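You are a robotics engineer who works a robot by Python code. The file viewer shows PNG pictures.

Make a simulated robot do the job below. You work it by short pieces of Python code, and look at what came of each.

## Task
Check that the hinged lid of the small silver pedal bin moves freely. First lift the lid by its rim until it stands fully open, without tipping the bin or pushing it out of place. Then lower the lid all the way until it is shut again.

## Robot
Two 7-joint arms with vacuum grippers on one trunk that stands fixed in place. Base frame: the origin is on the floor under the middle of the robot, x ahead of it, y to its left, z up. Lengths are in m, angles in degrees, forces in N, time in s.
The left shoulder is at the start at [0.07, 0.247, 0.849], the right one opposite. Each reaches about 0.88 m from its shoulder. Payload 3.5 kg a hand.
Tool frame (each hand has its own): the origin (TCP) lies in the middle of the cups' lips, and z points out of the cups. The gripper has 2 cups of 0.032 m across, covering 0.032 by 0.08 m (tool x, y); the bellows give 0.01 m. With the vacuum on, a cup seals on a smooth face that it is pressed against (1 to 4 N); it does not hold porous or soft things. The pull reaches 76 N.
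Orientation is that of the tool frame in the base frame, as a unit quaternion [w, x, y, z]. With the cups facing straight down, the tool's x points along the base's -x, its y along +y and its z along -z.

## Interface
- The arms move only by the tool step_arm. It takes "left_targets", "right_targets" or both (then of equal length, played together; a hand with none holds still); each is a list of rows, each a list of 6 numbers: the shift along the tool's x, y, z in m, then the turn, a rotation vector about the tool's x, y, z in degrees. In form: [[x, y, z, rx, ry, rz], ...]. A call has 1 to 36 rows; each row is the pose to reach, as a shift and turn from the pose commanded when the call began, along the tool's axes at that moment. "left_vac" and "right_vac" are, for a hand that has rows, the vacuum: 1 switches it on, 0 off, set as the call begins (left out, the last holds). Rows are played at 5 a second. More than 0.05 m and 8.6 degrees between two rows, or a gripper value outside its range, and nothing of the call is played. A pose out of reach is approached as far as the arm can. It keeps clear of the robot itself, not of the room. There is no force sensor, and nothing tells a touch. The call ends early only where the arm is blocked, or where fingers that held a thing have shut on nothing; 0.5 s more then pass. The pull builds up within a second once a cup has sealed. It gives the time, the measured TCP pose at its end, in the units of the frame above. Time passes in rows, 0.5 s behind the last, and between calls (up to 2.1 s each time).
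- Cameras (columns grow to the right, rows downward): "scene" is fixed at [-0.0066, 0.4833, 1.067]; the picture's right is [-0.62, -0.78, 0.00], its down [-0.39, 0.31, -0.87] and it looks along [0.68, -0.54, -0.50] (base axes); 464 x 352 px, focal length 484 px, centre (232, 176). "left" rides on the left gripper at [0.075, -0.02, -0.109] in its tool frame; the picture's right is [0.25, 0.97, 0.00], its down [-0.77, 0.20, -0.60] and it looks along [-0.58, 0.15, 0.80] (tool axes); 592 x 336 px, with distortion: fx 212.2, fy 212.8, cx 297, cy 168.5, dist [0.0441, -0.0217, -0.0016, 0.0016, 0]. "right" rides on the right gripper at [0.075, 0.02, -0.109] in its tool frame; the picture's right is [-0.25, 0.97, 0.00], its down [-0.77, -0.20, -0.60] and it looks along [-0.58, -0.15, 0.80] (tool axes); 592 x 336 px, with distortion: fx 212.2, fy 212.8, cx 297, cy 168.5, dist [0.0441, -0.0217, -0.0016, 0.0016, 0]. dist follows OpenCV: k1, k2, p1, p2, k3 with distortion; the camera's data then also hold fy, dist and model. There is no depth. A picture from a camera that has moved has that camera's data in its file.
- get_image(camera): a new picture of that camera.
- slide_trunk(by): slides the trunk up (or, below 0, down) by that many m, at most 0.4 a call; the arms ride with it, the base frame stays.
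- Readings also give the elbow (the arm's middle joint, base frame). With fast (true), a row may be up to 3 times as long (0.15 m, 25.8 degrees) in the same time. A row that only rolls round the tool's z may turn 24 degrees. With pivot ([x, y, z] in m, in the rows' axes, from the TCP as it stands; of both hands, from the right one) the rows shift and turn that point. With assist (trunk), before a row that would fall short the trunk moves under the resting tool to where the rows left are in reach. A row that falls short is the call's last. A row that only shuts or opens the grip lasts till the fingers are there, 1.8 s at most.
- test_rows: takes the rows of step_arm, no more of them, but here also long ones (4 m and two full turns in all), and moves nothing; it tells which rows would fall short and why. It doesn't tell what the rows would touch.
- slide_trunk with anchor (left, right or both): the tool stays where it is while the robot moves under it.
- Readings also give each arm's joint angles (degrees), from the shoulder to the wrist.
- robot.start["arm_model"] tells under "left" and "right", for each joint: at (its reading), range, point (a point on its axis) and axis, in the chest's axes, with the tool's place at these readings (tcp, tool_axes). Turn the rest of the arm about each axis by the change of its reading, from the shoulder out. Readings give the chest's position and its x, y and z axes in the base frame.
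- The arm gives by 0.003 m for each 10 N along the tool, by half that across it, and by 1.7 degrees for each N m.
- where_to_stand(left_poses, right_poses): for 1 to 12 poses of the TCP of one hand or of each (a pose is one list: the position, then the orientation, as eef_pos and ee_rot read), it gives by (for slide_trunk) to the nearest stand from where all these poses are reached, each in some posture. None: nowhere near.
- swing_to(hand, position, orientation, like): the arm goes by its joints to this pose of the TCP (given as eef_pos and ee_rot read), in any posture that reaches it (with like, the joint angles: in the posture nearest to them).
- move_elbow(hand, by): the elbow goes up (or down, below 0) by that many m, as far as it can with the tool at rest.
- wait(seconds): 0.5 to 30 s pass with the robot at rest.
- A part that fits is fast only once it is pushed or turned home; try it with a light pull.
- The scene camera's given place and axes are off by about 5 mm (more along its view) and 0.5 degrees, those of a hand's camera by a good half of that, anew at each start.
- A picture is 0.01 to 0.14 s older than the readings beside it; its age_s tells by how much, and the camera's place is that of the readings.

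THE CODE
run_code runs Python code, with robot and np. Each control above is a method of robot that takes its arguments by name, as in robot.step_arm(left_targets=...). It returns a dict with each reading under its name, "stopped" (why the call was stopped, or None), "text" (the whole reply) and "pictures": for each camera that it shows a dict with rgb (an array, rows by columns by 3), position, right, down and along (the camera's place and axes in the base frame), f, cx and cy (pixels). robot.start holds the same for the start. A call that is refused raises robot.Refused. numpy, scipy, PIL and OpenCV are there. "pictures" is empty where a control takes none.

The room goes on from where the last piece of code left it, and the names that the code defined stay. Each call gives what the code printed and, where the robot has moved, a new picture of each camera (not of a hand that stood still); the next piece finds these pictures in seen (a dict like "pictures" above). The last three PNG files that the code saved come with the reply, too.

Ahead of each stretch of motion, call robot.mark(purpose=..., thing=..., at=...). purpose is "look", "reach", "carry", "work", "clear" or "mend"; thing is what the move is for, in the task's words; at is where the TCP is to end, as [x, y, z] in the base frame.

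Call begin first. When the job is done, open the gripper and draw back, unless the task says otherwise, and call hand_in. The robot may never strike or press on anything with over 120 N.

Request:
begin()

```text
The code runs in /workdir/runs/start0.
clock: 0.0
left_eef_pos: [0.4499, 0.1852, 0.7567]
left_ee_rot: [0.0, 0.0, 1.0, 0.0]
left_joint angles: [161.1, 1.0, 12.9, 120.7, 6.7, -40.8, 7.6]
left_elbow: [0.2145, 0.246, 1.1726]
right_eef_pos: [0.4203, -0.182, 0.7767]
right_ee_rot: [0.0, 0.0, 1.0, 0.0]
right_joint angles: [167.4, -0.2, 12.1, 124.9, 3.3, -42.7, 9.6]
right_elbow: [0.1772, -0.2387, 1.191]
trunk travel left (down, up): [-0.345, 0.495]
chest position: [0.0004, 0.0007, 0.8484]
chest axes: [[1.0, 0.0, -0.0001], [0.0, 1.0, 0.0], [0.0001, 0.0, 1.0]]
at 0 s; pictures: scene, right, left
```

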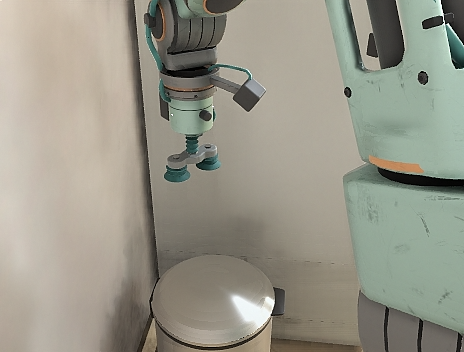

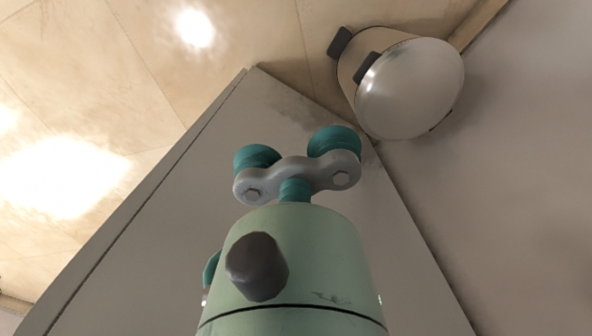

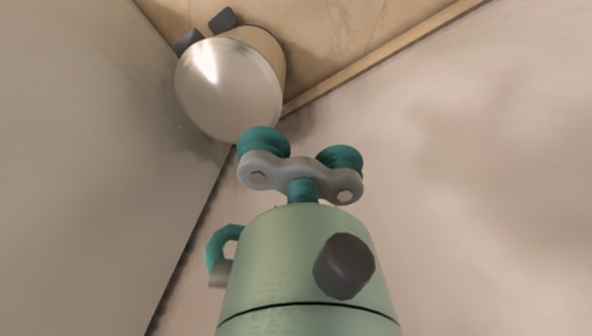

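```python
from PIL import Image
import json
s=robot.start
print(s.keys())
for k,p in s['pictures'].items():
    print(k,{a:b for a,b in p.items() if a!='rgb'})
    im=Image.fromarray(p['rgb']); im.resize((im.width*3,im.height*3),Image.LANCZOS).save(f'{k}0.png')
print(s['arm_model'])
print(s['text'])
```

```text
dict_keys(['stopped', 'text', 'clock', 'left_eef_pos', 'left_ee_rot', 'left_joint angles', 'left_elbow', 'right_eef_pos', 'right_ee_rot', 'right_joint angles', 'right_elbow', 'trunk travel left (down, up)', 'chest position', 'chest axes', 'pictures', 'arm_model'])
scene {'position': array([-0.0066,  0.4833,  1.067 ]), 'right': array([-0.6204, -0.7843,  0.    ]), 'down': array([-0.3932,  0.311 , -0.8652]), 'along': array([ 0.6786, -0.5368, -0.5014]), 'f': 483.6, 'cx': 232.0, 'cy': 176.0, 'age_s': 0.096}
right {'position': array([ 0.3457, -0.1621,  0.8871]), 'right': array([2.525e-01, 9.676e-01, 6.000e-04]), 'down': array([ 0.7708, -0.2016,  0.6044]), 'along': array([ 0.5849, -0.1521, -0.7967]), 'f': 212.2, 'cx': 297.0, 'cy': 168.5, 'fy': 212.8, 'dist': array([ 0.0441, -0.0217, -0.0016,  0.0016,  0.    ]), 'model': 'radial', 'age_s': 0.024}
left {'position': array([0.3736, 0.1648, 0.8646]), 'right': array([-2.528e-01,  9.675e-01,  6.000e-04]), 'down': array([0.7716, 0.2012, 0.6036]), 'along': array([ 0.5838,  0.1531, -0.7974]), 'f': 212.2, 'cx': 297.0, 'cy': 168.5, 'fy': 212.8, 'dist': array([ 0.0441, -0.0217, -0.0016,  0.0016,  0.    ]), 'model': 'radial', 'age_s': 0.053}
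{'left': {'at': [161.06, 0.97, 12.94, 120.71, 6.7, -40.8, 7.58], 'range': [[-66.0, 170.0], [-23.0, 147.0], [-147.0, 147.0], [2.0, 144.0], [-84.0, 84.0], [-115.0, 115.0], [-172.0, 172.0]], 'point': [[0.0699, 0.1742, 0.0001], [0.0699, 0.2467, 0.0001], [0.1047, 0.2485, 0.1014], [0.2145, 0.2458, 0.3282], [0.3986, 0.1912, 0.1561], [0.4489, 0.1845, 0.0973], [0.449, 0.1845, 0.0423]], 'axis': [[0.0, -1.0, 0.0], [-0.9459, 0.0, 0.3244], [-0.3244, -0.0169, -0.9458], [0.2065, 0.9745, -0.0883], [0.7503, -0.0998, 0.6535], [-0.1318, -0.9913, -0.0001], [-0.0002, 0.0, 1.0]], 'slides': [False, False, False, False, False, False, False], 'tcp': [0.449, 0.1845, -0.0927], 'tool_axes': [[-1.0, -0.0001, -0.0002], [-0.0001, 1.0, 0.0], [0.0002, 0.0, -1.0]]}, 'right': {'at': [167.44, -0.22, 12.13, 124.91, 3.27, -42.7, 9.65], 'range': [[-66.0, 170.0], [-23.0, 147.0], [-147.0, 147.0], [2.0, 144.0], [-84.0, 84.0], [-115.0, 115.0], [-172.0, 172.0]], 'point': [[0.0699, -0.1742, 0.0001], [0.0699, -0.2467, 0.0001], [0.0932, -0.2463, 0.1047], [0.1772, -0.2388, 0.3421], [0.3682, -0.1914, 0.1754], [0.4202, -0.1825, 0.1183], [0.4202, -0.1825, 0.0633]], 'axis': [[0.0, -1.0, 0.0], [0.9761, 0.0, -0.2174], [0.2174, 0.0038, 0.9761], [-0.206, 0.9777, 0.042], [-0.7243, -0.1234, -0.6784], [0.1681, -0.9858, -0.0001], [0.0003, 0.0001, -1.0]], 'slides': [False, False, False, False, False, False, False], 'tcp': [0.4202, -0.1825, -0.0717], 'tool_axes': [[-1.0, -0.0005, -0.0003], [-0.0005, 1.0, 0.0001], [0.0003, 0.0001, -1.0]]}}
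clock: 0.0
left_eef_pos: [0.4499, 0.1852, 0.7567]
left_ee_rot: [0.0, 0.0, 1.0, 0.0]
left_joint angles: [161.1, 1.0, 12.9, 120.7, 6.7, -40.8, 7.6]
left_elbow: [0.2145, 0.246, 1.1726]
right_eef_pos: [0.4203, -0.182, 0.7767]
right_ee_rot: [0.0, 0.0, 1.0, 0.0]
right_joint angles: [167.4, -0.2, 12.1, 124.9, 3.3, -42.7, 9.6]
right_elbow: [0.1772, -0.2387, 1.191]
trunk travel left (down, up): [-0.345, 0.495]
chest position: [0.0004, 0.0007, 0.8484]
chest axes: [[1.0, 0.0, -0.0001], [0.0, 1.0, 0.0], [0.0001, 0.0, 1.0]]
at 0 s; pictures: scene0.png, right0.png, left0.png
```

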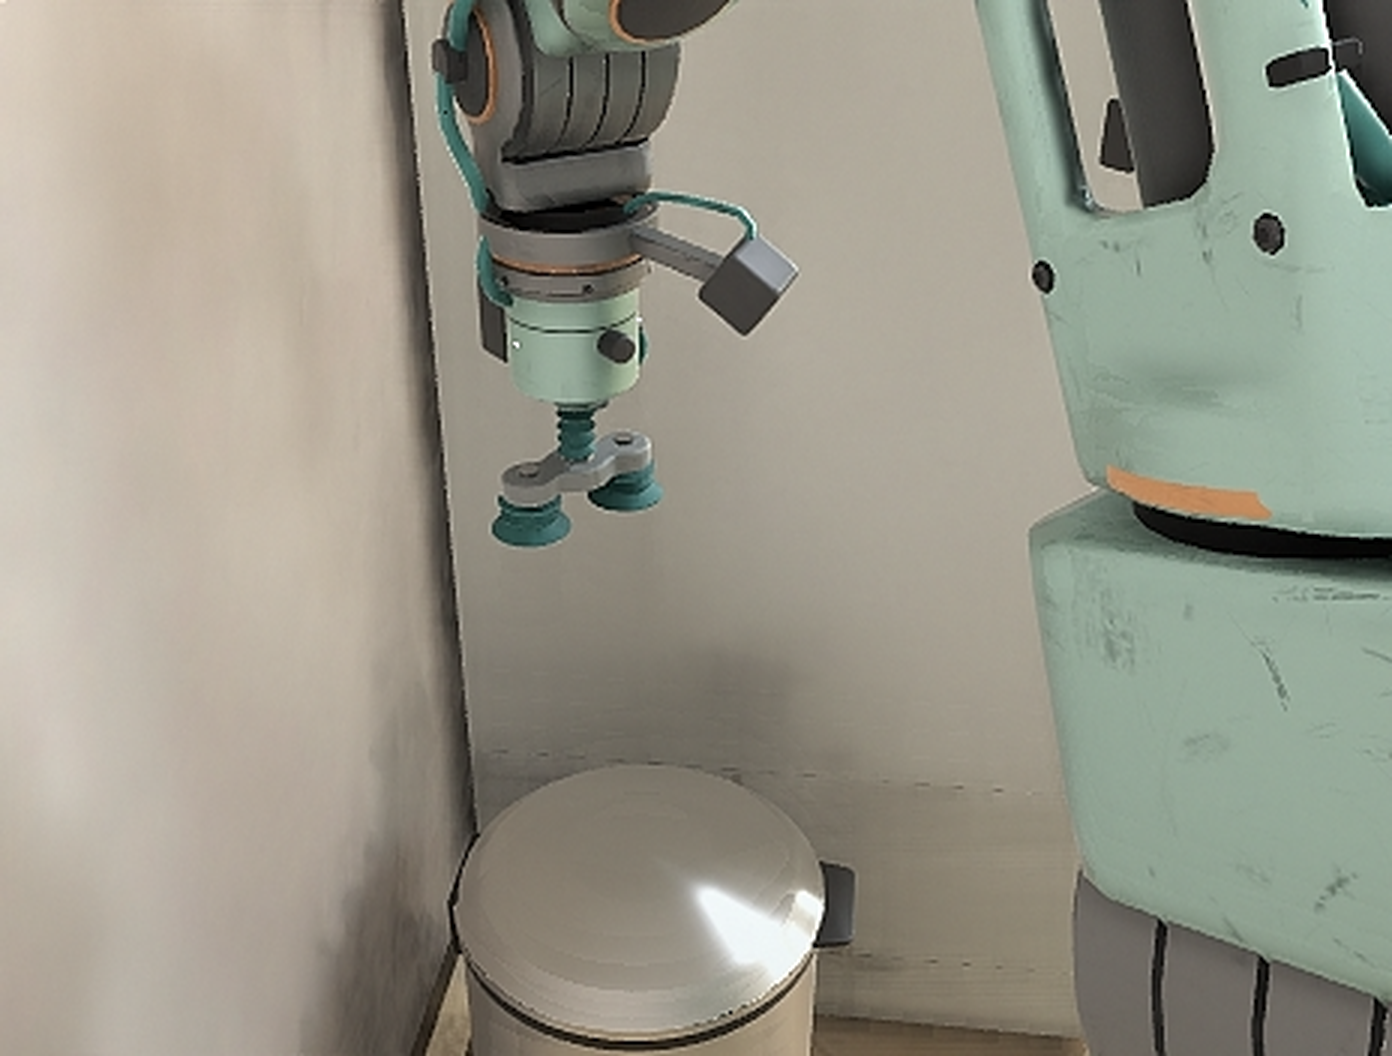

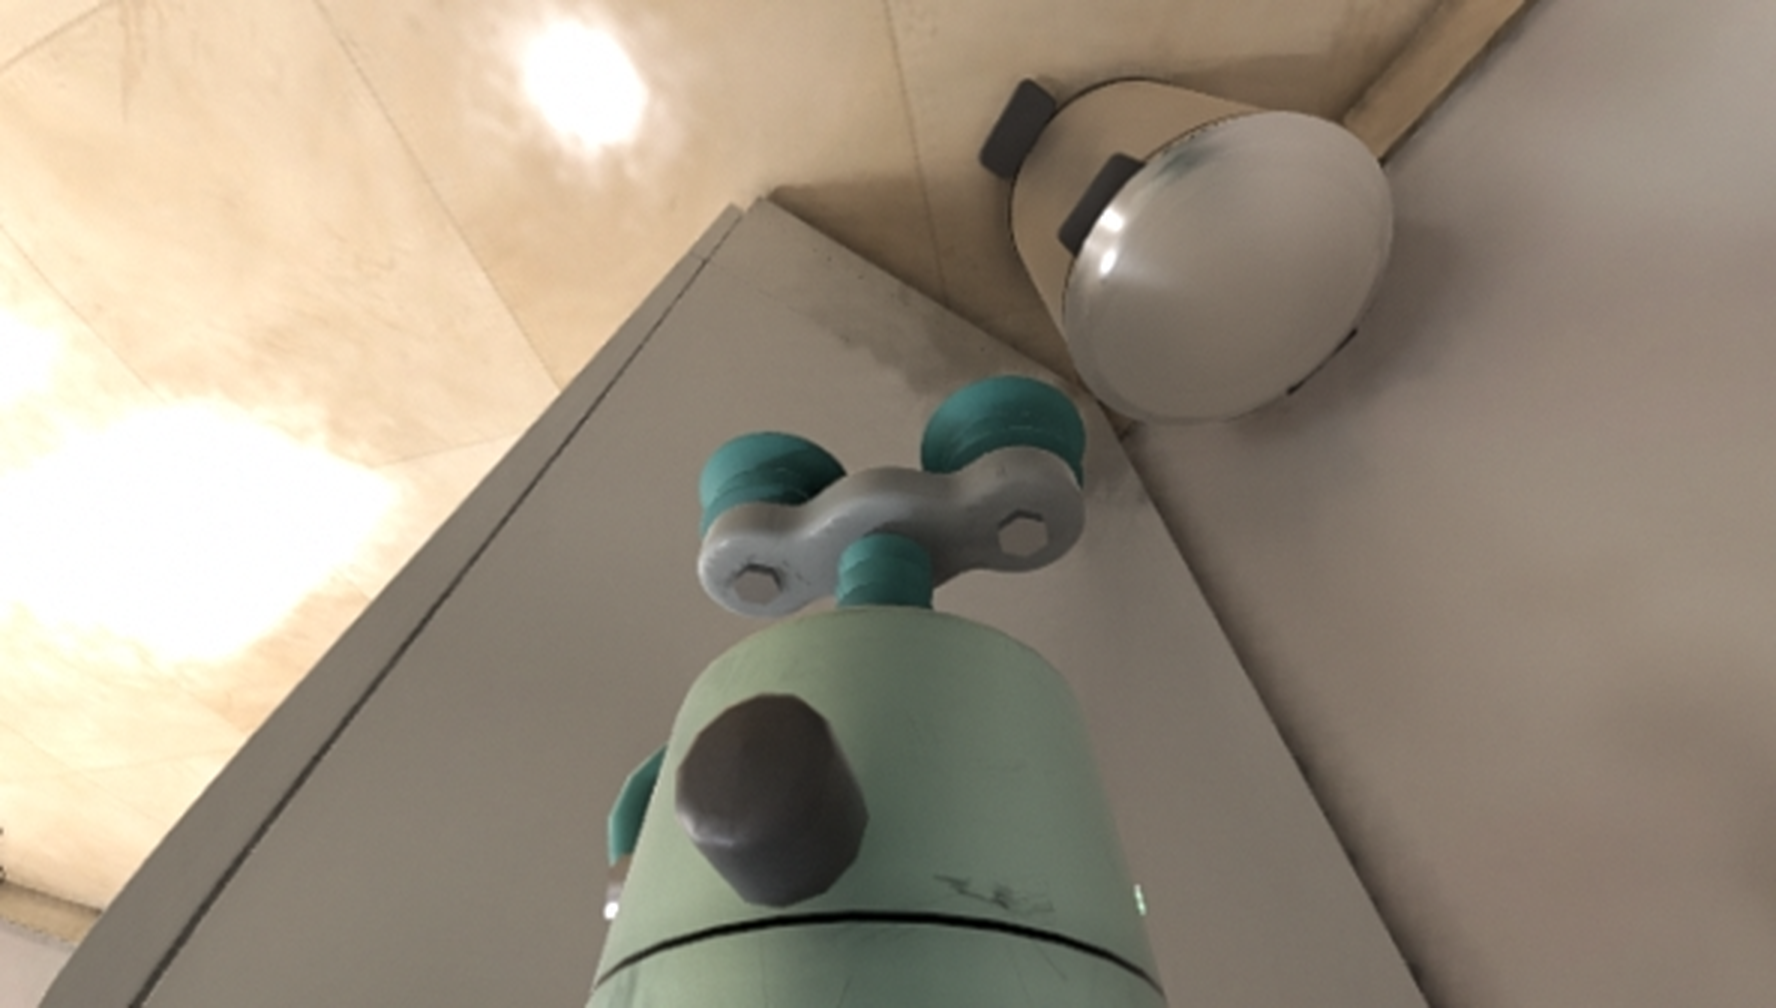

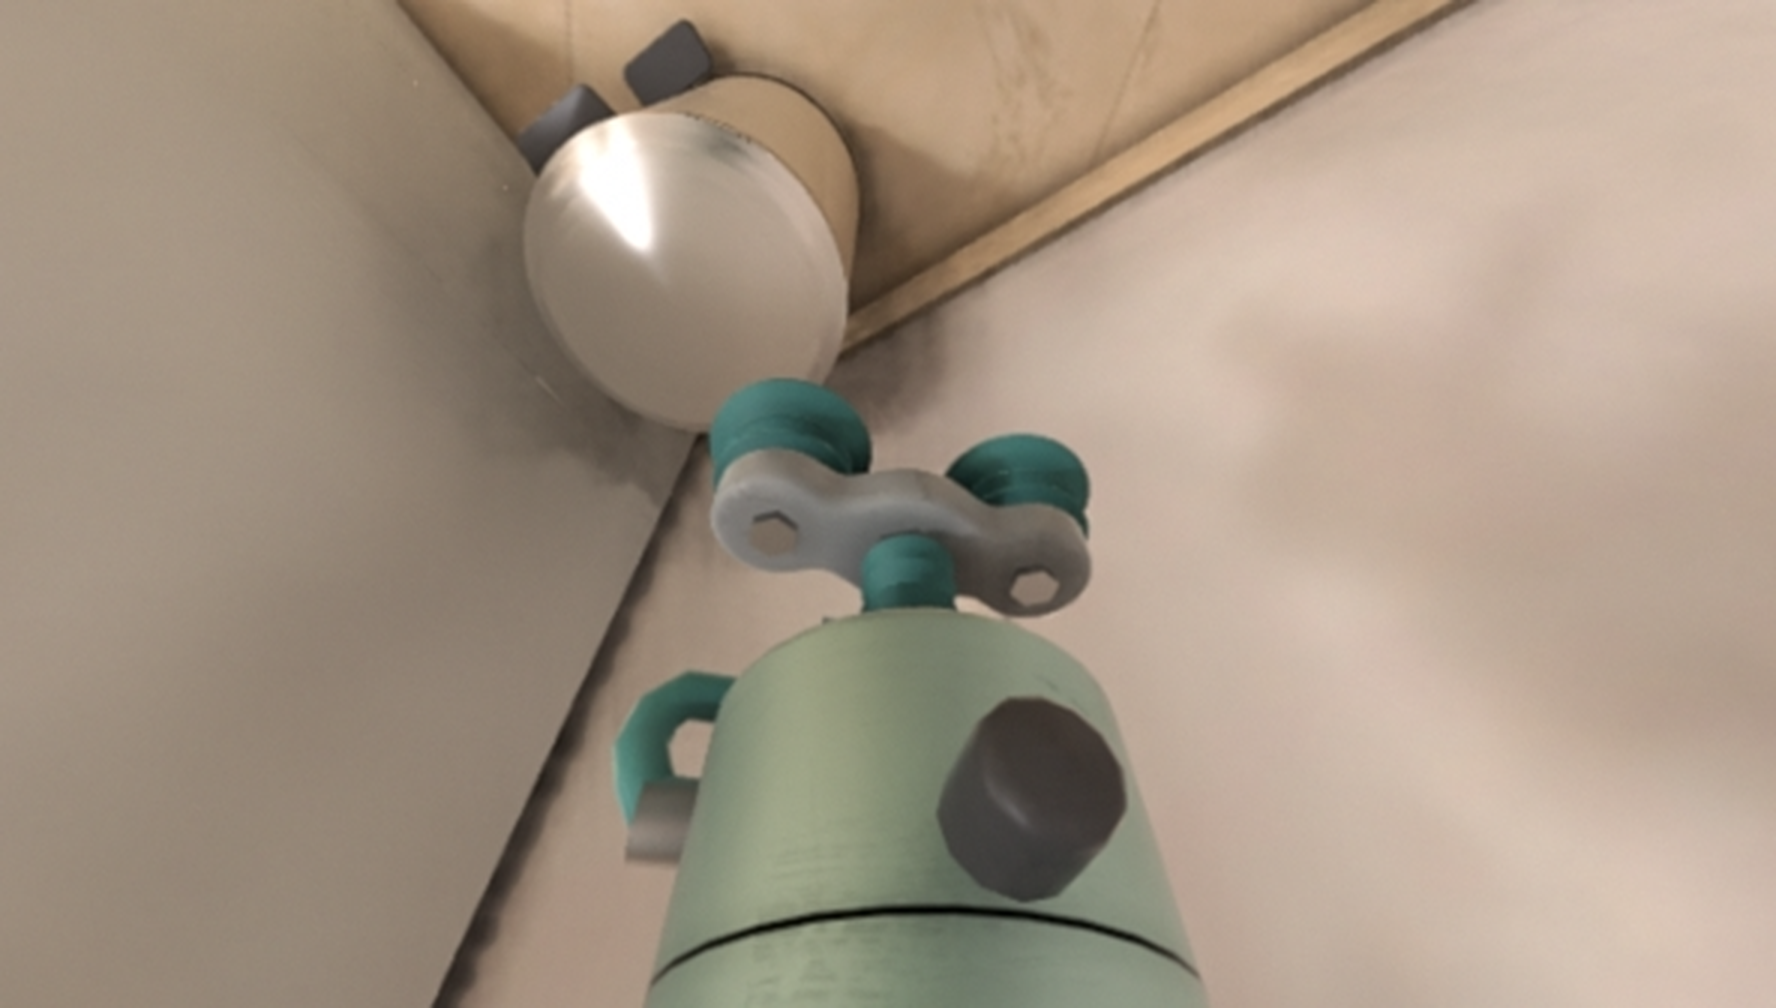

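```python
import cv2
from PIL import ImageDraw
P0=s['pictures']
def crop(p,box,sc,name,marks=None,gamma=1.0):
    a=p['rgb']
    if gamma!=1: a=(255*(a/255.)**gamma).astype(np.uint8)
    im=Image.fromarray(a).crop(box); im=im.resize((im.width*sc,im.height*sc),Image.BICUBIC)
    d=ImageDraw.Draw(im)
    for x in range((box[0]//10+1)*10,box[2],10):
        X=(x-box[0]+.5)*sc; d.line([(X,0),(X,8)],fill=(255,0,0)); d.text((X-8,10),str(x),fill=(255,0,0))
    for y in range((box[1]//10+1)*10,box[3],10):
        Y=(y-box[1]+.5)*sc; d.line([(0,Y),(8,Y)],fill=(255,0,0)); d.text((10,Y-5),str(y),fill=(255,0,0))
    if marks:
        for pts,col in marks:
            for u,v in pts:
                X=(u-box[0]+.5)*sc;Y=(v-box[1]+.5)*sc
                d.ellipse([X-1.5,Y-1.5,X+1.5,Y+1.5],fill=col)
    im.save(name)
crop(P0['scene'],(135,240,300,352),8,'a.png',gamma=.8)
crop(P0['right'],(315,15,480,150),8,'b.png',gamma=.8)
crop(P0['left'],(160,0,300,155),8,'c.png',gamma=.8)
```

```text
at 0 s; pictures: a.png, b.png, c.png
```

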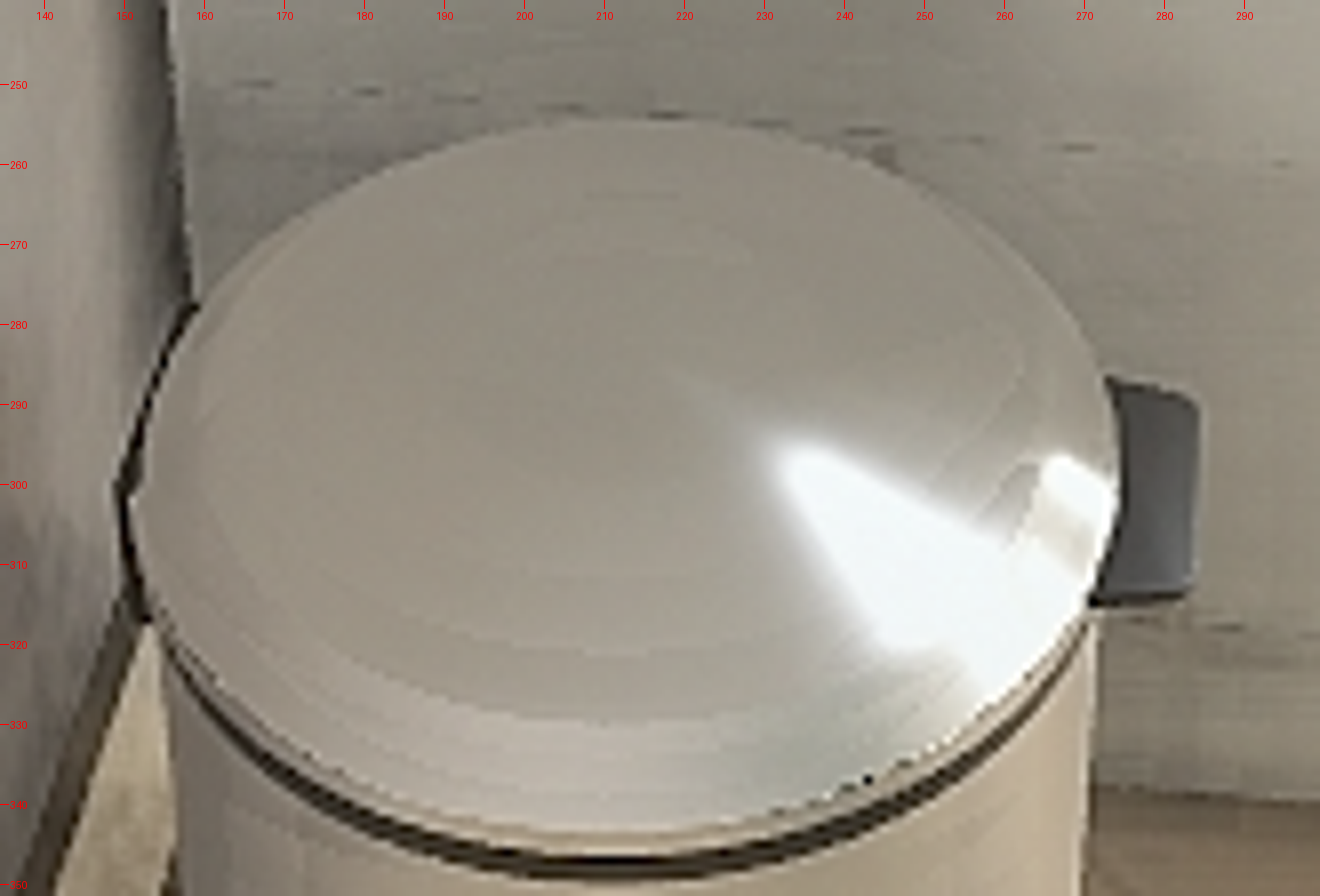

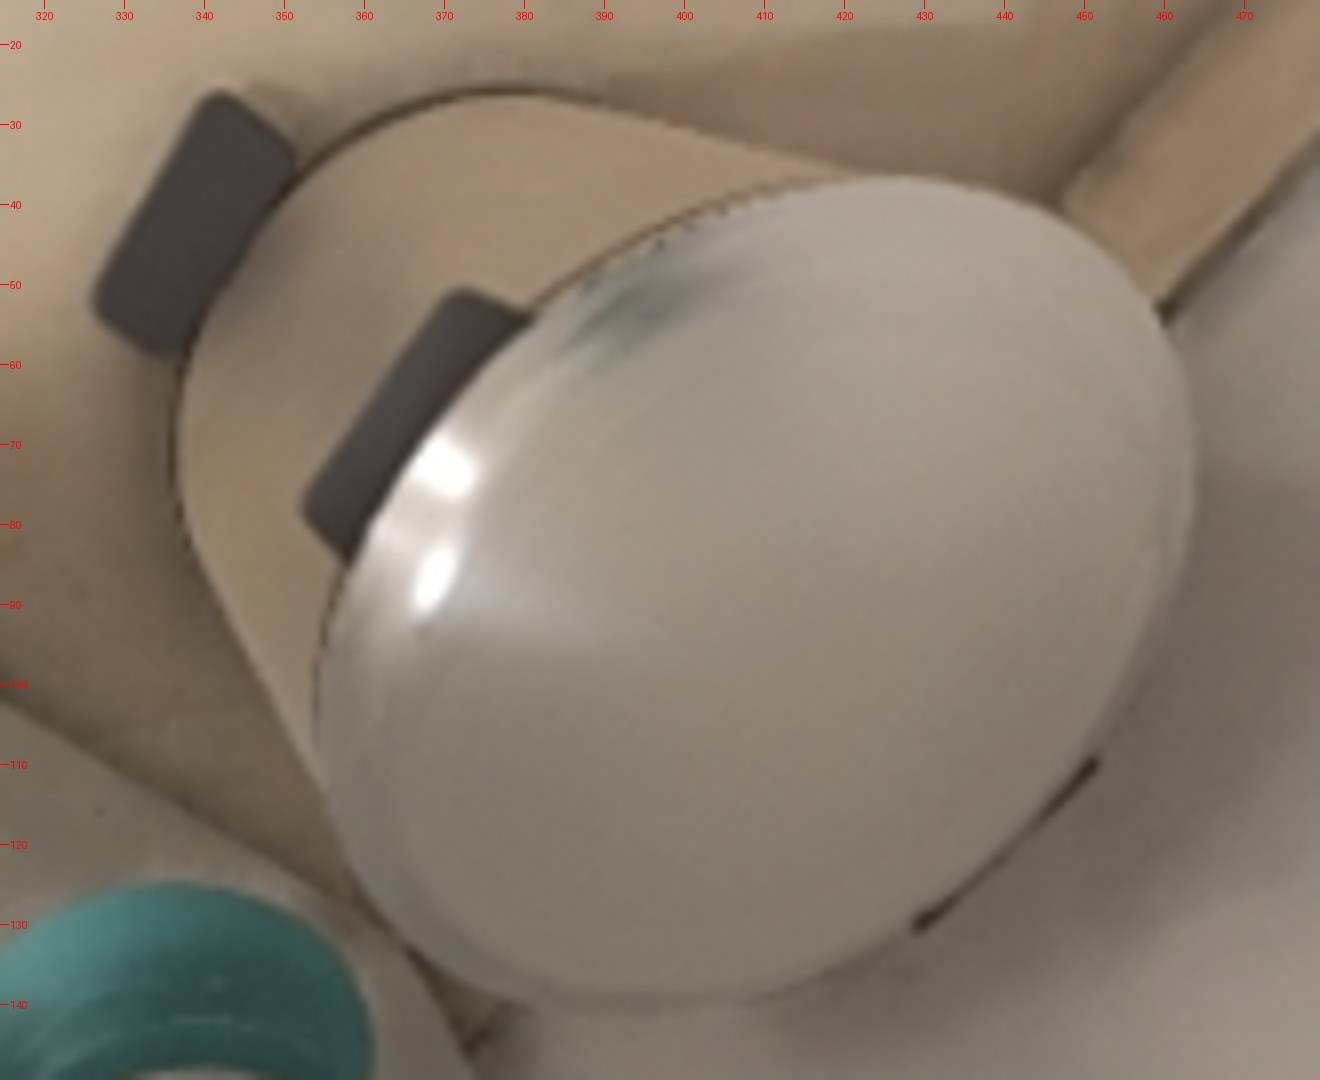

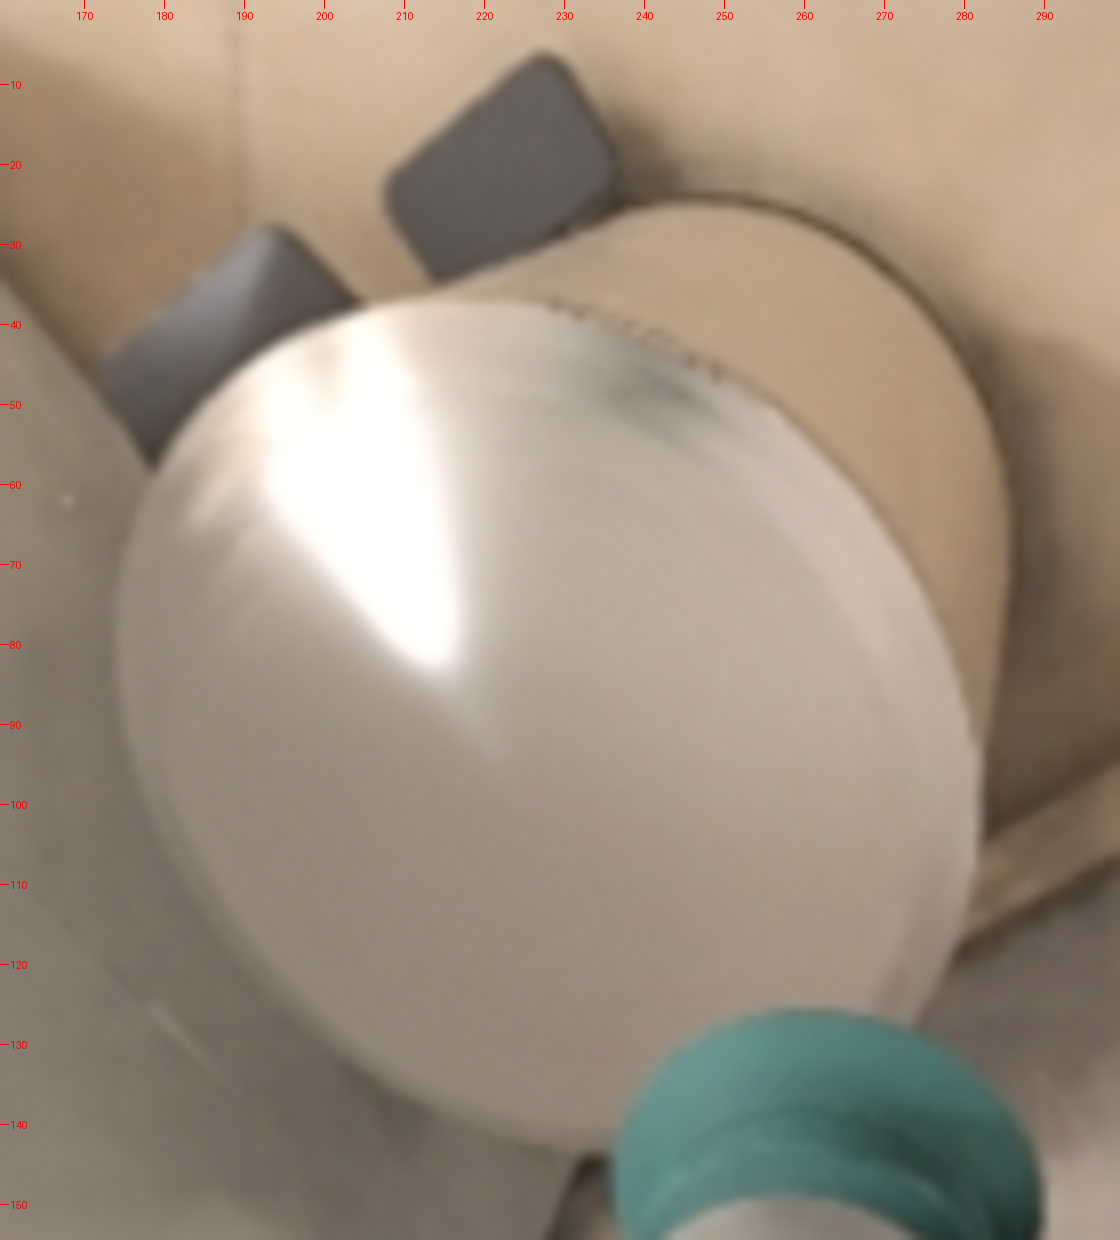

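```python
from scipy.optimize import least_squares
from scipy.spatial.transform import Rotation as Rot
def Kd(p):
    K=np.array([[p['f'],0,p['cx']-.5],[0,p.get('fy',p['f']),p['cy']-.5],[0,0,1.]])
    return K,np.array(p.get('dist',np.zeros(5)),float)
def Rc(p):
    M=np.array([p['right'],p['down'],p['along']]); U,_,V=np.linalg.svd(M); return U@V
def ray(p,uv):
    K,d=Kd(p); n=cv2.undistortPoints(np.array(uv,float).reshape(-1,1,2),K,d).reshape(-1,2)
    r=np.c_[n,np.ones(len(n))]@Rc(p); return r/np.linalg.norm(r,axis=1)[:,None]
def proj(p,X):
    K,d=Kd(p); Y=(np.atleast_2d(X)-p['position'])@Rc(p).T
    return cv2.projectPoints(Y.reshape(-1,1,3),np.zeros(3),np.zeros(3),K,d)[0].reshape(-1,2)
def onz(p,uv,z):
    r=ray(p,uv); t=(z-p['position'][2])/r[:,2]; return p['position']+r*t[:,None]
def tri(obs):
    A=np.zeros((3,3));b=np.zeros(3)
    for p,uv in obs:
        r=ray(p,uv)[0];M=np.eye(3)-np.outer(r,r);A+=M;b+=M@p['position']
    X=np.linalg.solve(A,b)
    return X,[np.round(proj(p,X)[0]-np.ravel(uv),1) for p,uv in obs]
def c2(box,sc,pts): return np.array(pts,float)/sc+np.array(box[:2])-.5
bs,br,bl=(135,240),(315,15),(160,0)
S,R_,L=P0['scene'],P0['right'],P0['left']
rimS=c2(bs,8,[(640,119),(500,130),(400,160),(300,213),(200,305),(140,480),(150,600),(230,710),(400,810),(620,848),(800,820),(950,745),(1080,615),(1120,480),(1100,370),(1030,262),(900,170),(780,130)])
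rimR=c2(br,8,[(900,176),(1040,200),(1130,272),(1185,380),(1195,480),(1170,610),(1100,750),(1000,862),(900,935),(780,992),(650,1012),(520,1000),(410,945),(340,840),(315,710),(345,570),(430,425),(530,312),(640,235),(770,187)])
rimL=c2(bl,8,[(450,298),(600,315),(740,385),(850,490),(940,630),(982,790),(965,930),(560,1152),(420,1115),(290,1020),(190,890),(130,750),(118,610),(152,475),(250,362),(360,308)])
def res(q):
    out=[]
    for p,uv in((S,rimS),(R_,rimR),(L,rimL)):
        X=onz(p,uv,q[2]); out+=list(np.hypot(X[:,0]-q[0],X[:,1]-q[1])-q[3])
    return out
f=least_squares(res,[.55,.05,.3,.12]);print(f.x,np.round(f.fun*1000,1))
# tab corners
print('tab near',tri([(S,c2(bs,8,[(1192,592)])),(R_,c2(br,8,[(455,283)])),(L,c2(bl,8,[(277,217)]))]))
print('tab far',tri([(S,c2(bs,8,[(1203,392)])),(R_,c2(br,8,[(296,512)])),(L,c2(bl,8,[(90,372)]))]))
print('pedal near',tri([(R_,c2(br,8,[(215,82)])),(L,c2(bl,8,[(548,42)]))]))
print('pedal far',tri([(R_,c2(br,8,[(84,310)])),(L,c2(bl,8,[(375,185)]))]))
print('hinge far',tri([(R_,c2(br,8,[(915,932)])),(S,c2(bs,8,[(190,303)]))]))
print('hinge near',tri([(R_,c2(br,8,[(1097,762)])),(S,c2(bs,8,[(120,490)]))]))
baseR=c2(br,8,[(600,102),(510,87),(400,110),(300,175),(185,360),(170,450),(182,530)])
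baseL=c2(bl,8,[(620,205),(710,192),(820,222),(920,295),(990,410)])
X=np.r_[onz(R_,baseR,0.005),onz(L,baseL,0.005)]
g=least_squares(lambda q:np.hypot(X[:,0]-q[0],X[:,1]-q[1])-q[2],[.55,.05,.12]);print(g.x,g.fun.round(4))
print('cabinet floor R',onz(R_,np.array([(770,198),(940,300),(1060,372)])/3,0))
print('cabinet floor L',onz(L,np.array([(398,2),(515,140)])/3,0))
print('skirt floor L',onz(L,np.array([(850,318),(1100,165),(1375,2)])/3,0))
print('skirt floor R',onz(R_,np.array([(1345,118),(1455,2)])/3,0))
```

```text
[0.5900707  0.05572224 0.3588228  0.12656351] [ 3.8  6.2  6.3  5.4  3.9  0.1  2.5  1.7  1.   0.9 -0.4 -3.2 -3.7 -4.1
 -3.6 -1.4  2.   4.  -1.9 -1.3 -2.6 -3.2 -3.5 -3.1 -1.4 -0.5 -0.3  0.5
 -2.  -1.3  0.3 -0.1  1.9  2.1  1.1  2.3  2.1  0.2  2.8  4.1  3.5  1.6
  0.9  0.1 -1.7 -7.2 -3.6 -5.1 -5.7 -3.7 -2.   0.5  1.8  3. ]
tab near (array([ 0.46378449, -0.02234271,  0.35680912]), [array([1.5, 1.1]), array([ 0.9, -0.7]), array([-0.4,  2.2])])
tab far (array([ 0.51047306, -0.06987663,  0.3594217 ]), [array([1.2, 1.2]), array([ 0.8, -0.7]), array([-0.9,  2.1])])
pedal near (array([ 0.43255579, -0.03472496,  0.04768304]), [array([-0. , -1.3]), array([-0.2,  1.3])])
pedal far (array([ 0.49734045, -0.09918278,  0.04446433]), [array([-0.1, -1.8]), array([-0.3,  2. ])])
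hinge far (array([0.70543091, 0.11825366, 0.35864494]), [array([0.3, 0.6]), array([0.6, 0.7])])
hinge near (array([0.65741644, 0.16725307, 0.35762707]), [array([0.4, 0.7]), array([0.7, 0.8])])
[0.58897982 0.05597492 0.12362412] [-0.0009 -0.004  -0.0053 -0.0057 -0.0035 -0.0004  0.0016  0.0067  0.0055
  0.0034  0.0025  0.0002]
cabinet floor R [[ 0.4871881  -0.35596489  0.        ]
 [ 0.66876345 -0.17283508  0.        ]
 [ 0.82154963 -0.02080327  0.        ]]
cabinet floor L [[ 4.99062601e-01 -3.38473625e-01 -1.11022302e-16]
 [ 6.01565300e-01 -2.30369491e-01  0.00000000e+00]]
skirt floor L [[0.70771455 0.19576971 0.        ]
 [0.45057344 0.44644581 0.        ]
 [0.24099624 0.65703546 0.        ]]
skirt floor R [[ 5.82461971e-01  3.30936346e-01  0.00000000e+00]
 [ 4.96339689e-01  4.28805945e-01 -1.11022302e-16]]
at 0 s; pictures: none, as the robot has not moved
```

```python
C=np.array([0.590,0.0557,0.]); yaw=np.radians(44.6)
U=np.array([np.cos(yaw),np.sin(yaw),0]);V=np.array([-np.sin(yaw),np.cos(yaw),0]);Z=np.array([0,0,1.])
def W(u,v,z): return C+u*U+v*V+z*Z
def B(X): X=np.atleast_2d(X)-C; return np.c_[X@U,X@V,X[:,2]]
def Rtool(pitch):
    a=np.radians(pitch); z=U*np.cos(a)-Z*np.sin(a); x=V; y=np.cross(z,x); return Rot.from_matrix(np.c_[x,y,z])
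def q2R(q): return Rot.from_quat([q[1],q[2],q[3],q[0]])
def R2q(R): q=R.as_quat(); return [q[3],q[0],q[1],q[2]]
cmd=(np.array(s['right_eef_pos']),q2R(s['right_ee_rot']))
def rows(poses,c=None):
    p0,R0=c or cmd
    return [list(map(float,np.r_[R0.inv().apply(p-p0),(R0.inv()*R).as_rotvec(degrees=True)])) for p,R in poses]
H=np.array([0.126,0.355])
def arc(th,pitch,r=0.255,h=0.002):
    a=np.radians(th); return (W(H[0]-r*np.cos(a)+h*np.sin(a),0,H[1]+r*np.sin(a)+h*np.cos(a)),Rtool(pitch))
pre=(W(-0.18,0,0.362),Rtool(8))
poses=[pre]+[arc(t,8+t*0.72) for t in range(0,101,10)]+[arc(t,8+t*0.72) for t in range(90,-1,-10)]
print(robot.test_rows(right_targets=rows(poses))['text'])
print(robot.where_to_stand(right_poses=[list(map(float,np.r_[p,R2q(R)])) for p,R in poses[:12]])['text'])
pl,Rl=np.array(s['left_eef_pos']),q2R(s['left_ee_rot'])
t=np.linspace(0,2*np.pi,40)
def ring(y,z,r): return np.c_[r*np.cos(t),y+r*np.sin(t),z+0*t]
m=[(proj(S,pl+Rl.apply(np.r_[ring(.024,0,.016),ring(-.024,0,.016)])),(255,0,0)),(proj(S,pl+Rl.apply([[0,y,-z] for y in(-.024,0,.024) for z in np.arange(0,.071,.01)])),(255,255,0))]
crop(S,(150,90,240,195),11,'a.png',m)
m=[(proj(R_,cmd[0]+cmd[1].apply(np.r_[ring(.024,0,.016),ring(-.024,0,.016)])),(255,0,0)),(proj(R_,cmd[0]+cmd[1].apply([[0,y,-z] for y in(-.024,0,.024) for z in np.arange(0,.071,.01)])),(255,255,0))]
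crop(R_,(220,110,380,230),8,'b.png',m)
```

```text
right hand would fall short: row 11, 12, 13 (row 11: joint 2 at its end (1 is at the shoulder); short by 0.011 m and 2.0 degrees; another posture of the arm reaches the last pose; with assist the robot looks for a place from which the rows are in reach)
by: None
at 0 s; pictures: scene, a.png, b.png
```

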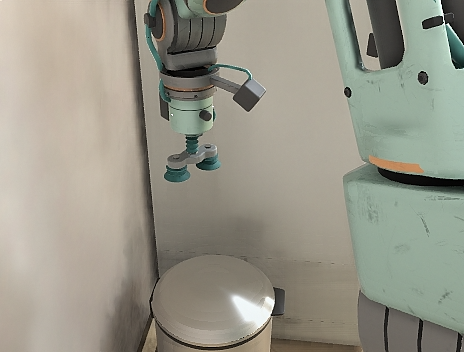

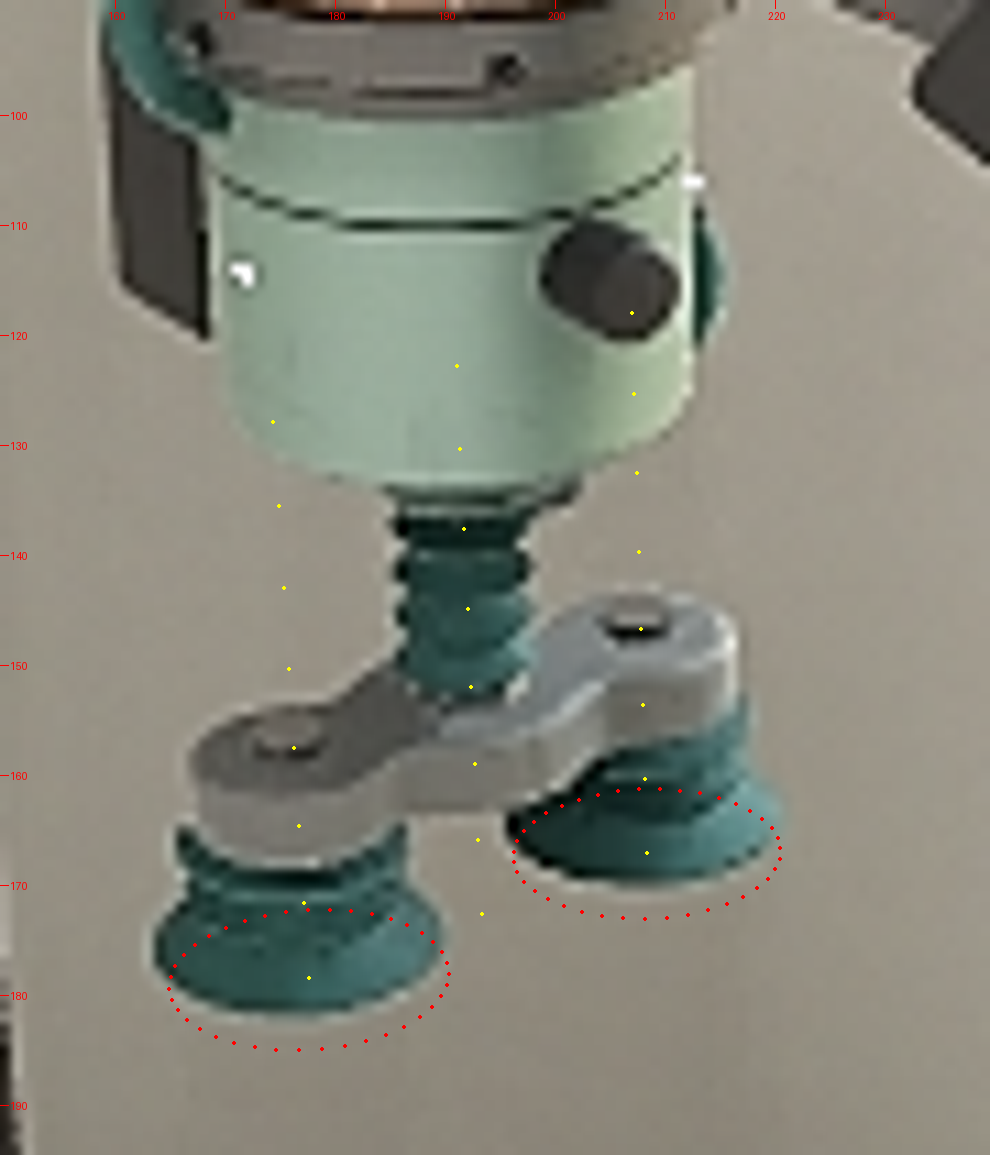

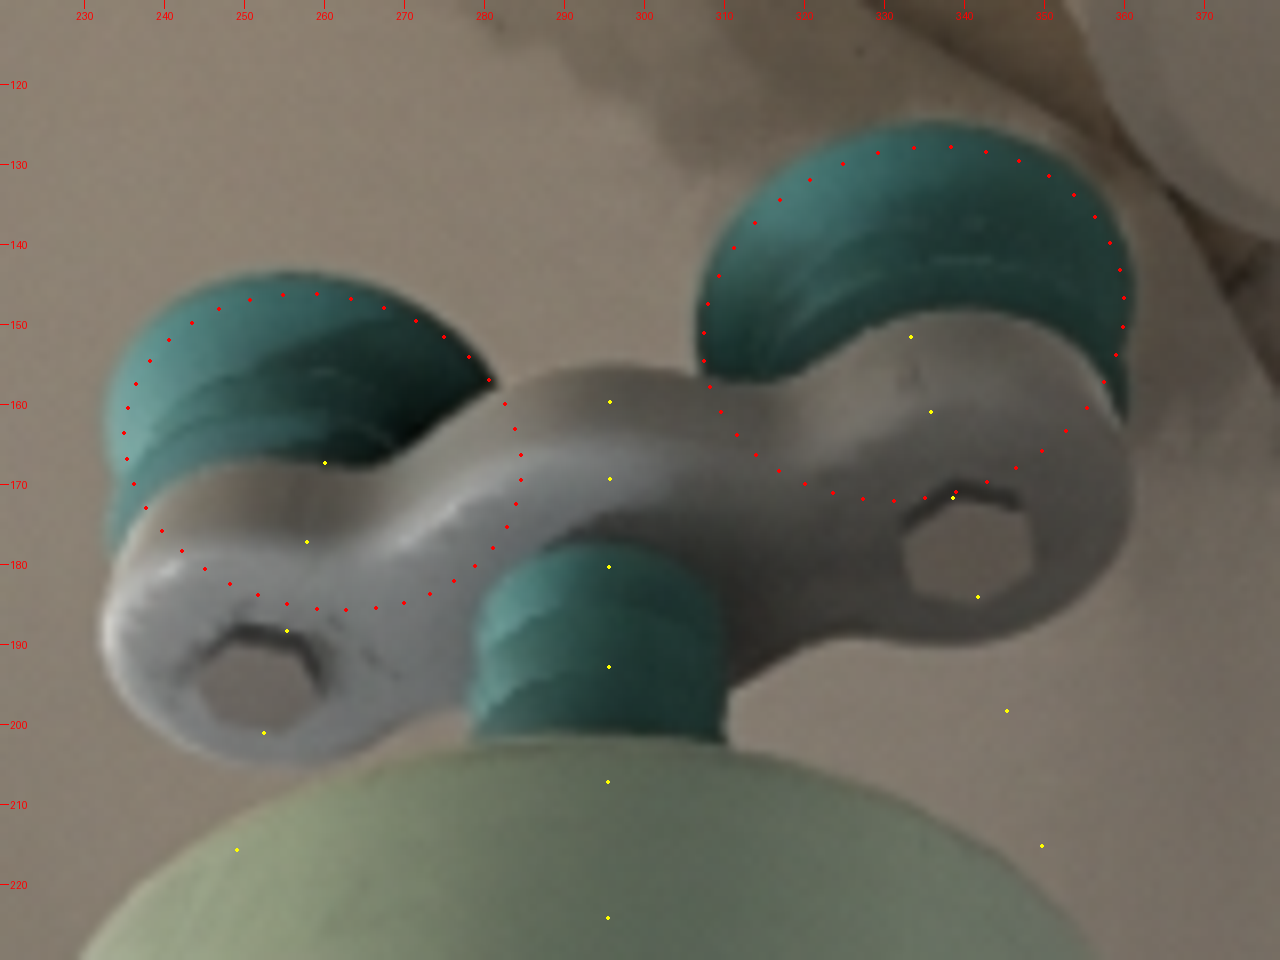

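```python
cmdR=cmd; cmdL=(pl,Rl)
def Rtool(pitch,phi=0,flip=False):
    a=np.radians(pitch); z=U*np.cos(a)-Z*np.sin(a); x=V; y=np.cross(z,x)
    R=Rot.from_matrix(np.c_[x,y,z])*Rot.from_euler('y',-phi,degrees=True)
    return R*Rot.from_euler('z',180,degrees=True) if flip else R
def arc(th,pitch,r=0.259,h=0.002,phi=0,v=0,flip=False):
    a=np.radians(th); return (W(H[0]-r*np.cos(a)+h*np.sin(a),v,H[1]+r*np.sin(a)+h*np.cos(a)),Rtool(pitch,phi,flip))
print(Rtool(0,20).apply([0,0,1])@V)
for dz in (0,0.08):
  for phi in (0,10,20,30):
    ps=[arc(0,0,r=0.31,phi=phi,v=.02)]+[arc(t,min(t,90),phi=phi,v=.015) for t in list(range(0,111,10))+list(range(100,-1,-10))]
    ps=[(p+Z*dz,R) for p,R in ps]
    print(dz,phi,robot.test_rows(left_targets=rows(ps,cmdL))['text'])
for k in (0.5,0.55,.6):
    poses=[pre]+[arc(t,8+t*k) for t in range(0,101,10)]
    print(k,robot.test_rows(right_targets=rows(poses,cmdR))['text'])
```

```text
-0.34202014332566866
0 0 left hand would fall short: row 1, 2, 3, 4, 5, 6, 20, 21, 22, 23, 24 (row 1: the arm would meet the robot's body; short by 0.253 m and 53.0 degrees; no clear posture reaches the last pose from here; it does with the tool turned by [0.0, 0.0, -30.0] degrees about the base axes; with assist the robot looks for a place from which the rows are in reach)
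0 10 left hand would fall short: row 1, 2, 3, 4, 5, 6, 20, 21, 22, 23, 24 (row 1: the arm would meet the robot's body; short by 0.251 m and 55.0 degrees; no clear posture reaches the last pose from here; it does with the tool turned by [-9.0, 12.0, 0.0] degrees about the base axes; with assist the robot looks for a place from which the rows are in reach)
0 20 left hand would fall short: row 1, 2, 3, 4, 5, 6, 21, 22, 23, 24 (row 1: the arm would meet the robot's body; short by 0.251 m and 57.0 degrees; no clear posture reaches the last pose from here; it does with the tool turned by [-6.0, 14.0, 0.0] degrees about the base axes; with assist the robot looks for a place from which the rows are in reach)
0 30 left hand would fall short: row 1, 2, 3, 4, 5, 6, 21, 22, 23, 24 (row 1: the arm would meet the robot's body; short by 0.244 m and 58.0 degrees; another posture of the arm reaches the last pose; with assist the robot looks for a place from which the rows are in reach)
0.08 0 left hand would fall short: row 1, 2, 3, 4, 5, 6, 7, 20, 21, 22, 23, 24 (row 1: joint 2, 5 at its end (1 is at the shoulder); short by 0.211 m and 51.0 degrees; no clear posture reaches the last pose from here; it does with the tool turned by [-15.0, 15.0, -21.0] degrees about the base axes; with assist the robot looks for a place from which the rows are in reach)
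0.08 10 left hand would fall short: row 1, 2, 3, 4, 5, 6, 20, 21, 22, 23, 24 (row 1: the arm would meet the robot's body; short by 0.211 m and 53.0 degrees; no clear posture reaches the last pose from here; it does with the tool turned by [-17.0, 25.0, 0.0] degrees about the base axes; with assist the robot looks for a place from which the rows are in reach)
0.08 20 left hand would fall short: row 1, 2, 3, 4, 5, 6, 21, 22, 23, 24 (row 1: the arm would meet the robot's body; short by 0.217 m and 57.0 degrees; the last pose is in reach with the trunk moved by 0.05 m; with assist the robot looks for a place from which the rows are in reach)
0.08 30 left hand would fall short: row 1, 2, 3, 4, 5, 6, 21, 22, 23, 24 (row 1: the arm would meet the robot's body; short by 0.207 m and 58.0 degrees; the last pose is in reach with the trunk moved by 0.05 m; with assist the robot looks for a place from which the rows are in reach)
0.5 right hand would fall short: row 12 (row 12: joint 2 at its end (1 is at the shoulder); short by 0.004 m and 0.0 degrees; no clear posture reaches the last pose from here; it does with the tool turned by [11.0, -11.0, 0.0] degrees about the base axes; with assist the robot looks for a place from which the rows are in reach)
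0.55 right hand would fall short: row 12 (row 12: joint 2 at its end (1 is at the shoulder); short by 0.017 m and 2.0 degrees; no clear posture reaches the last pose from here; it does with the tool turned by [21.0, -21.0, 0.0] degrees about the base axes; with assist the robot looks for a place from which the rows are in reach)
0.6 right hand would fall short: row 12 (row 12: joint 2 at its end (1 is at the shoulder); short by 0.029 m and 4.0 degrees; no clear posture reaches the last pose from here; it does with the tool turned by [21.0, -21.0, 0.0] degrees about the base axes; with assist the robot looks for a place from which the rows are in reach)
at 0 s; pictures: scene
```

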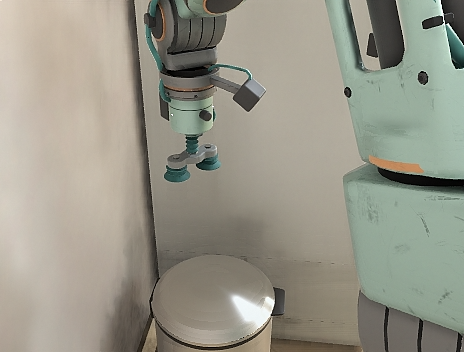

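```python
AM=s['arm_model']; chest0=np.array(s['chest position'])
def fk(side,q,chest=chest0):
    m=AM[side]; R=np.eye(3); t=np.zeros(3); pts=[]
    for i in range(7):
        p=np.array(m['point'][i]);a=np.array(m['axis'][i]);a=a/np.linalg.norm(a)
        pts.append(R@p+t+chest)
        Ri=cv2.Rodrigues(a*np.radians(q[i]-m['at'][i]))[0]
        t=t+R@(p-Ri@p);R=R@Ri
    return R@np.array(m['tcp'])+t+chest,R@np.array(m['tool_axes']).T,np.array(pts)
def ik(side,p,R,q0,chest=chest0,w=0.003):
    lo,hi=np.array(AM[side]['range']).T; Rm=R.as_matrix()
    def f(q):
        a,b,_=fk(side,q,chest)
        return np.r_[(a-p)*10,cv2.Rodrigues(Rm.T@b)[0].ravel()*2,w*np.maximum(0,15-np.minimum(q-lo,hi-q))/5]
    r=least_squares(f,np.clip(q0,lo+.1,hi-.1),bounds=(lo,hi),max_nfev=80)
    return r.x,np.linalg.norm(r.fun[:6])/10
np.set_printoptions(precision=3,suppress=True,linewidth=170)
for dz in (0,-0.1,-0.2):
  for phi,dl in ((20,15),(30,15),(45,0),(45,15),(55,10)):
    p,R=arc(0,dl,r=0.275,phi=phi,v=.035)
    best=min((ik('left',p,R,q0,chest0+Z*dz) for q0 in ([90,0,40,60,0,0,0],[60,0,80,60,-30,60,0],[60,0,-80,60,30,60,0],[20,0,120,60,0,-60,0],[20,0,-120,60,0,-60,0])),key=lambda x:x[1])
    print(dz,phi,dl,best[0].round(0),round(best[1],4),fk('left',best[0],chest0+Z*dz)[2][3])
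# wall: skirting top edge as a horizontal line seen from two cameras
for z in (0.06,0.07,0.08,0.1):
    print(z,B(onz(L,np.array([(850,352),(1150,180),(1470,2)])/3,z))[:,0],B(onz(R_,np.array([(1385,160),(1530,2)])/3,z))[:,0],B(onz(S,np.array([(450,942),(402,1054)])/3,z))[:,0])
for p,uv in((S,[(402,2),(476,830)]),(L,[(705,437),(432,1005)]),(R_,[(1122,440),(1425,1005)])):
    r=ray(p,np.array(uv)/3-.5); c=B(p['position'])[0]
    print([c[0]+(-0.218-c[1])/(x@V)*(x@U) for x in r])
```

```text
0 20 15 [  49.   -9.   56.   68.    7.  110. -124.] 0.0 [0.322 0.165 0.607]
0 30 15 [  54.   -9.   47.   75.    5.  106. -120.] 0.0 [0.341 0.171 0.626]
0 45 0 [  5.  -6. 110.  58. -70.  -6. 114.] 0.0 [0.11  0.179 0.499]
0 45 15 [  5.  -1. 108.  71. -67.   9. 117.] 0.0 [0.112 0.209 0.495]
0 55 10 [  4.   4. 110.  74. -57.   1. 116.] 0.0 [0.108 0.242 0.492]
-0.1 20 15 [ -2. -23. 126.  77. -80.   0.  87.] 0.0 [0.079 0.085 0.429]
-0.1 30 15 [ -4. -15. 123.  87. -72.   5.  87.] 0.0 [0.066 0.13  0.41 ]
-0.1 45 0 [  4.  -0. 109.  87. -70.   3.  93.] 0.0 [0.106 0.218 0.393]
-0.1 45 15 [  4.   1. 110.  94. -70.  16.  97.] 0.0 [0.106 0.223 0.393]
-0.1 55 10 [  5.   8. 108.  97. -60.  13. 101.] 0.0 [0.113 0.269 0.393]
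-0.2 20 15 [ -1. -23. 121.  96. -84.   4.  68.] 0.0084 [0.083 0.083 0.33 ]
-0.2 30 15 [ -5. -20. 123. 103. -74.   7.  67.] 0.0 [0.059 0.102 0.321]
-0.2 45 0 [  3.  -1. 112. 106. -69.   9.  73.] 0.0 [0.1   0.209 0.293]
-0.2 45 15 [ -5.  -8. 122. 113. -61.  17.  72.] 0.0 [0.055 0.169 0.299]
-0.2 55 10 [ 11.   7. 105. 114. -70.  25.  85.] 0.0 [0.145 0.264 0.298]
0.06 [0.203 0.201 0.203] [0.228 0.225] [0.219 0.226]
0.07 [0.2   0.197 0.199] [0.222 0.219] [0.216 0.222]
0.08 [0.196 0.194 0.196] [0.215 0.212] [0.213 0.219]
0.1 [0.189 0.187 0.189] [0.201 0.199] [0.206 0.212]
[np.float64(0.1814820198314196), np.float64(0.18724699475694906)]
[np.float64(0.18888187869222578), np.float64(0.17889310337179765)]
[np.float64(0.1837641657967896), np.float64(0.17017110085166626)]
at 0 s; pictures: none, as the robot has not moved
```

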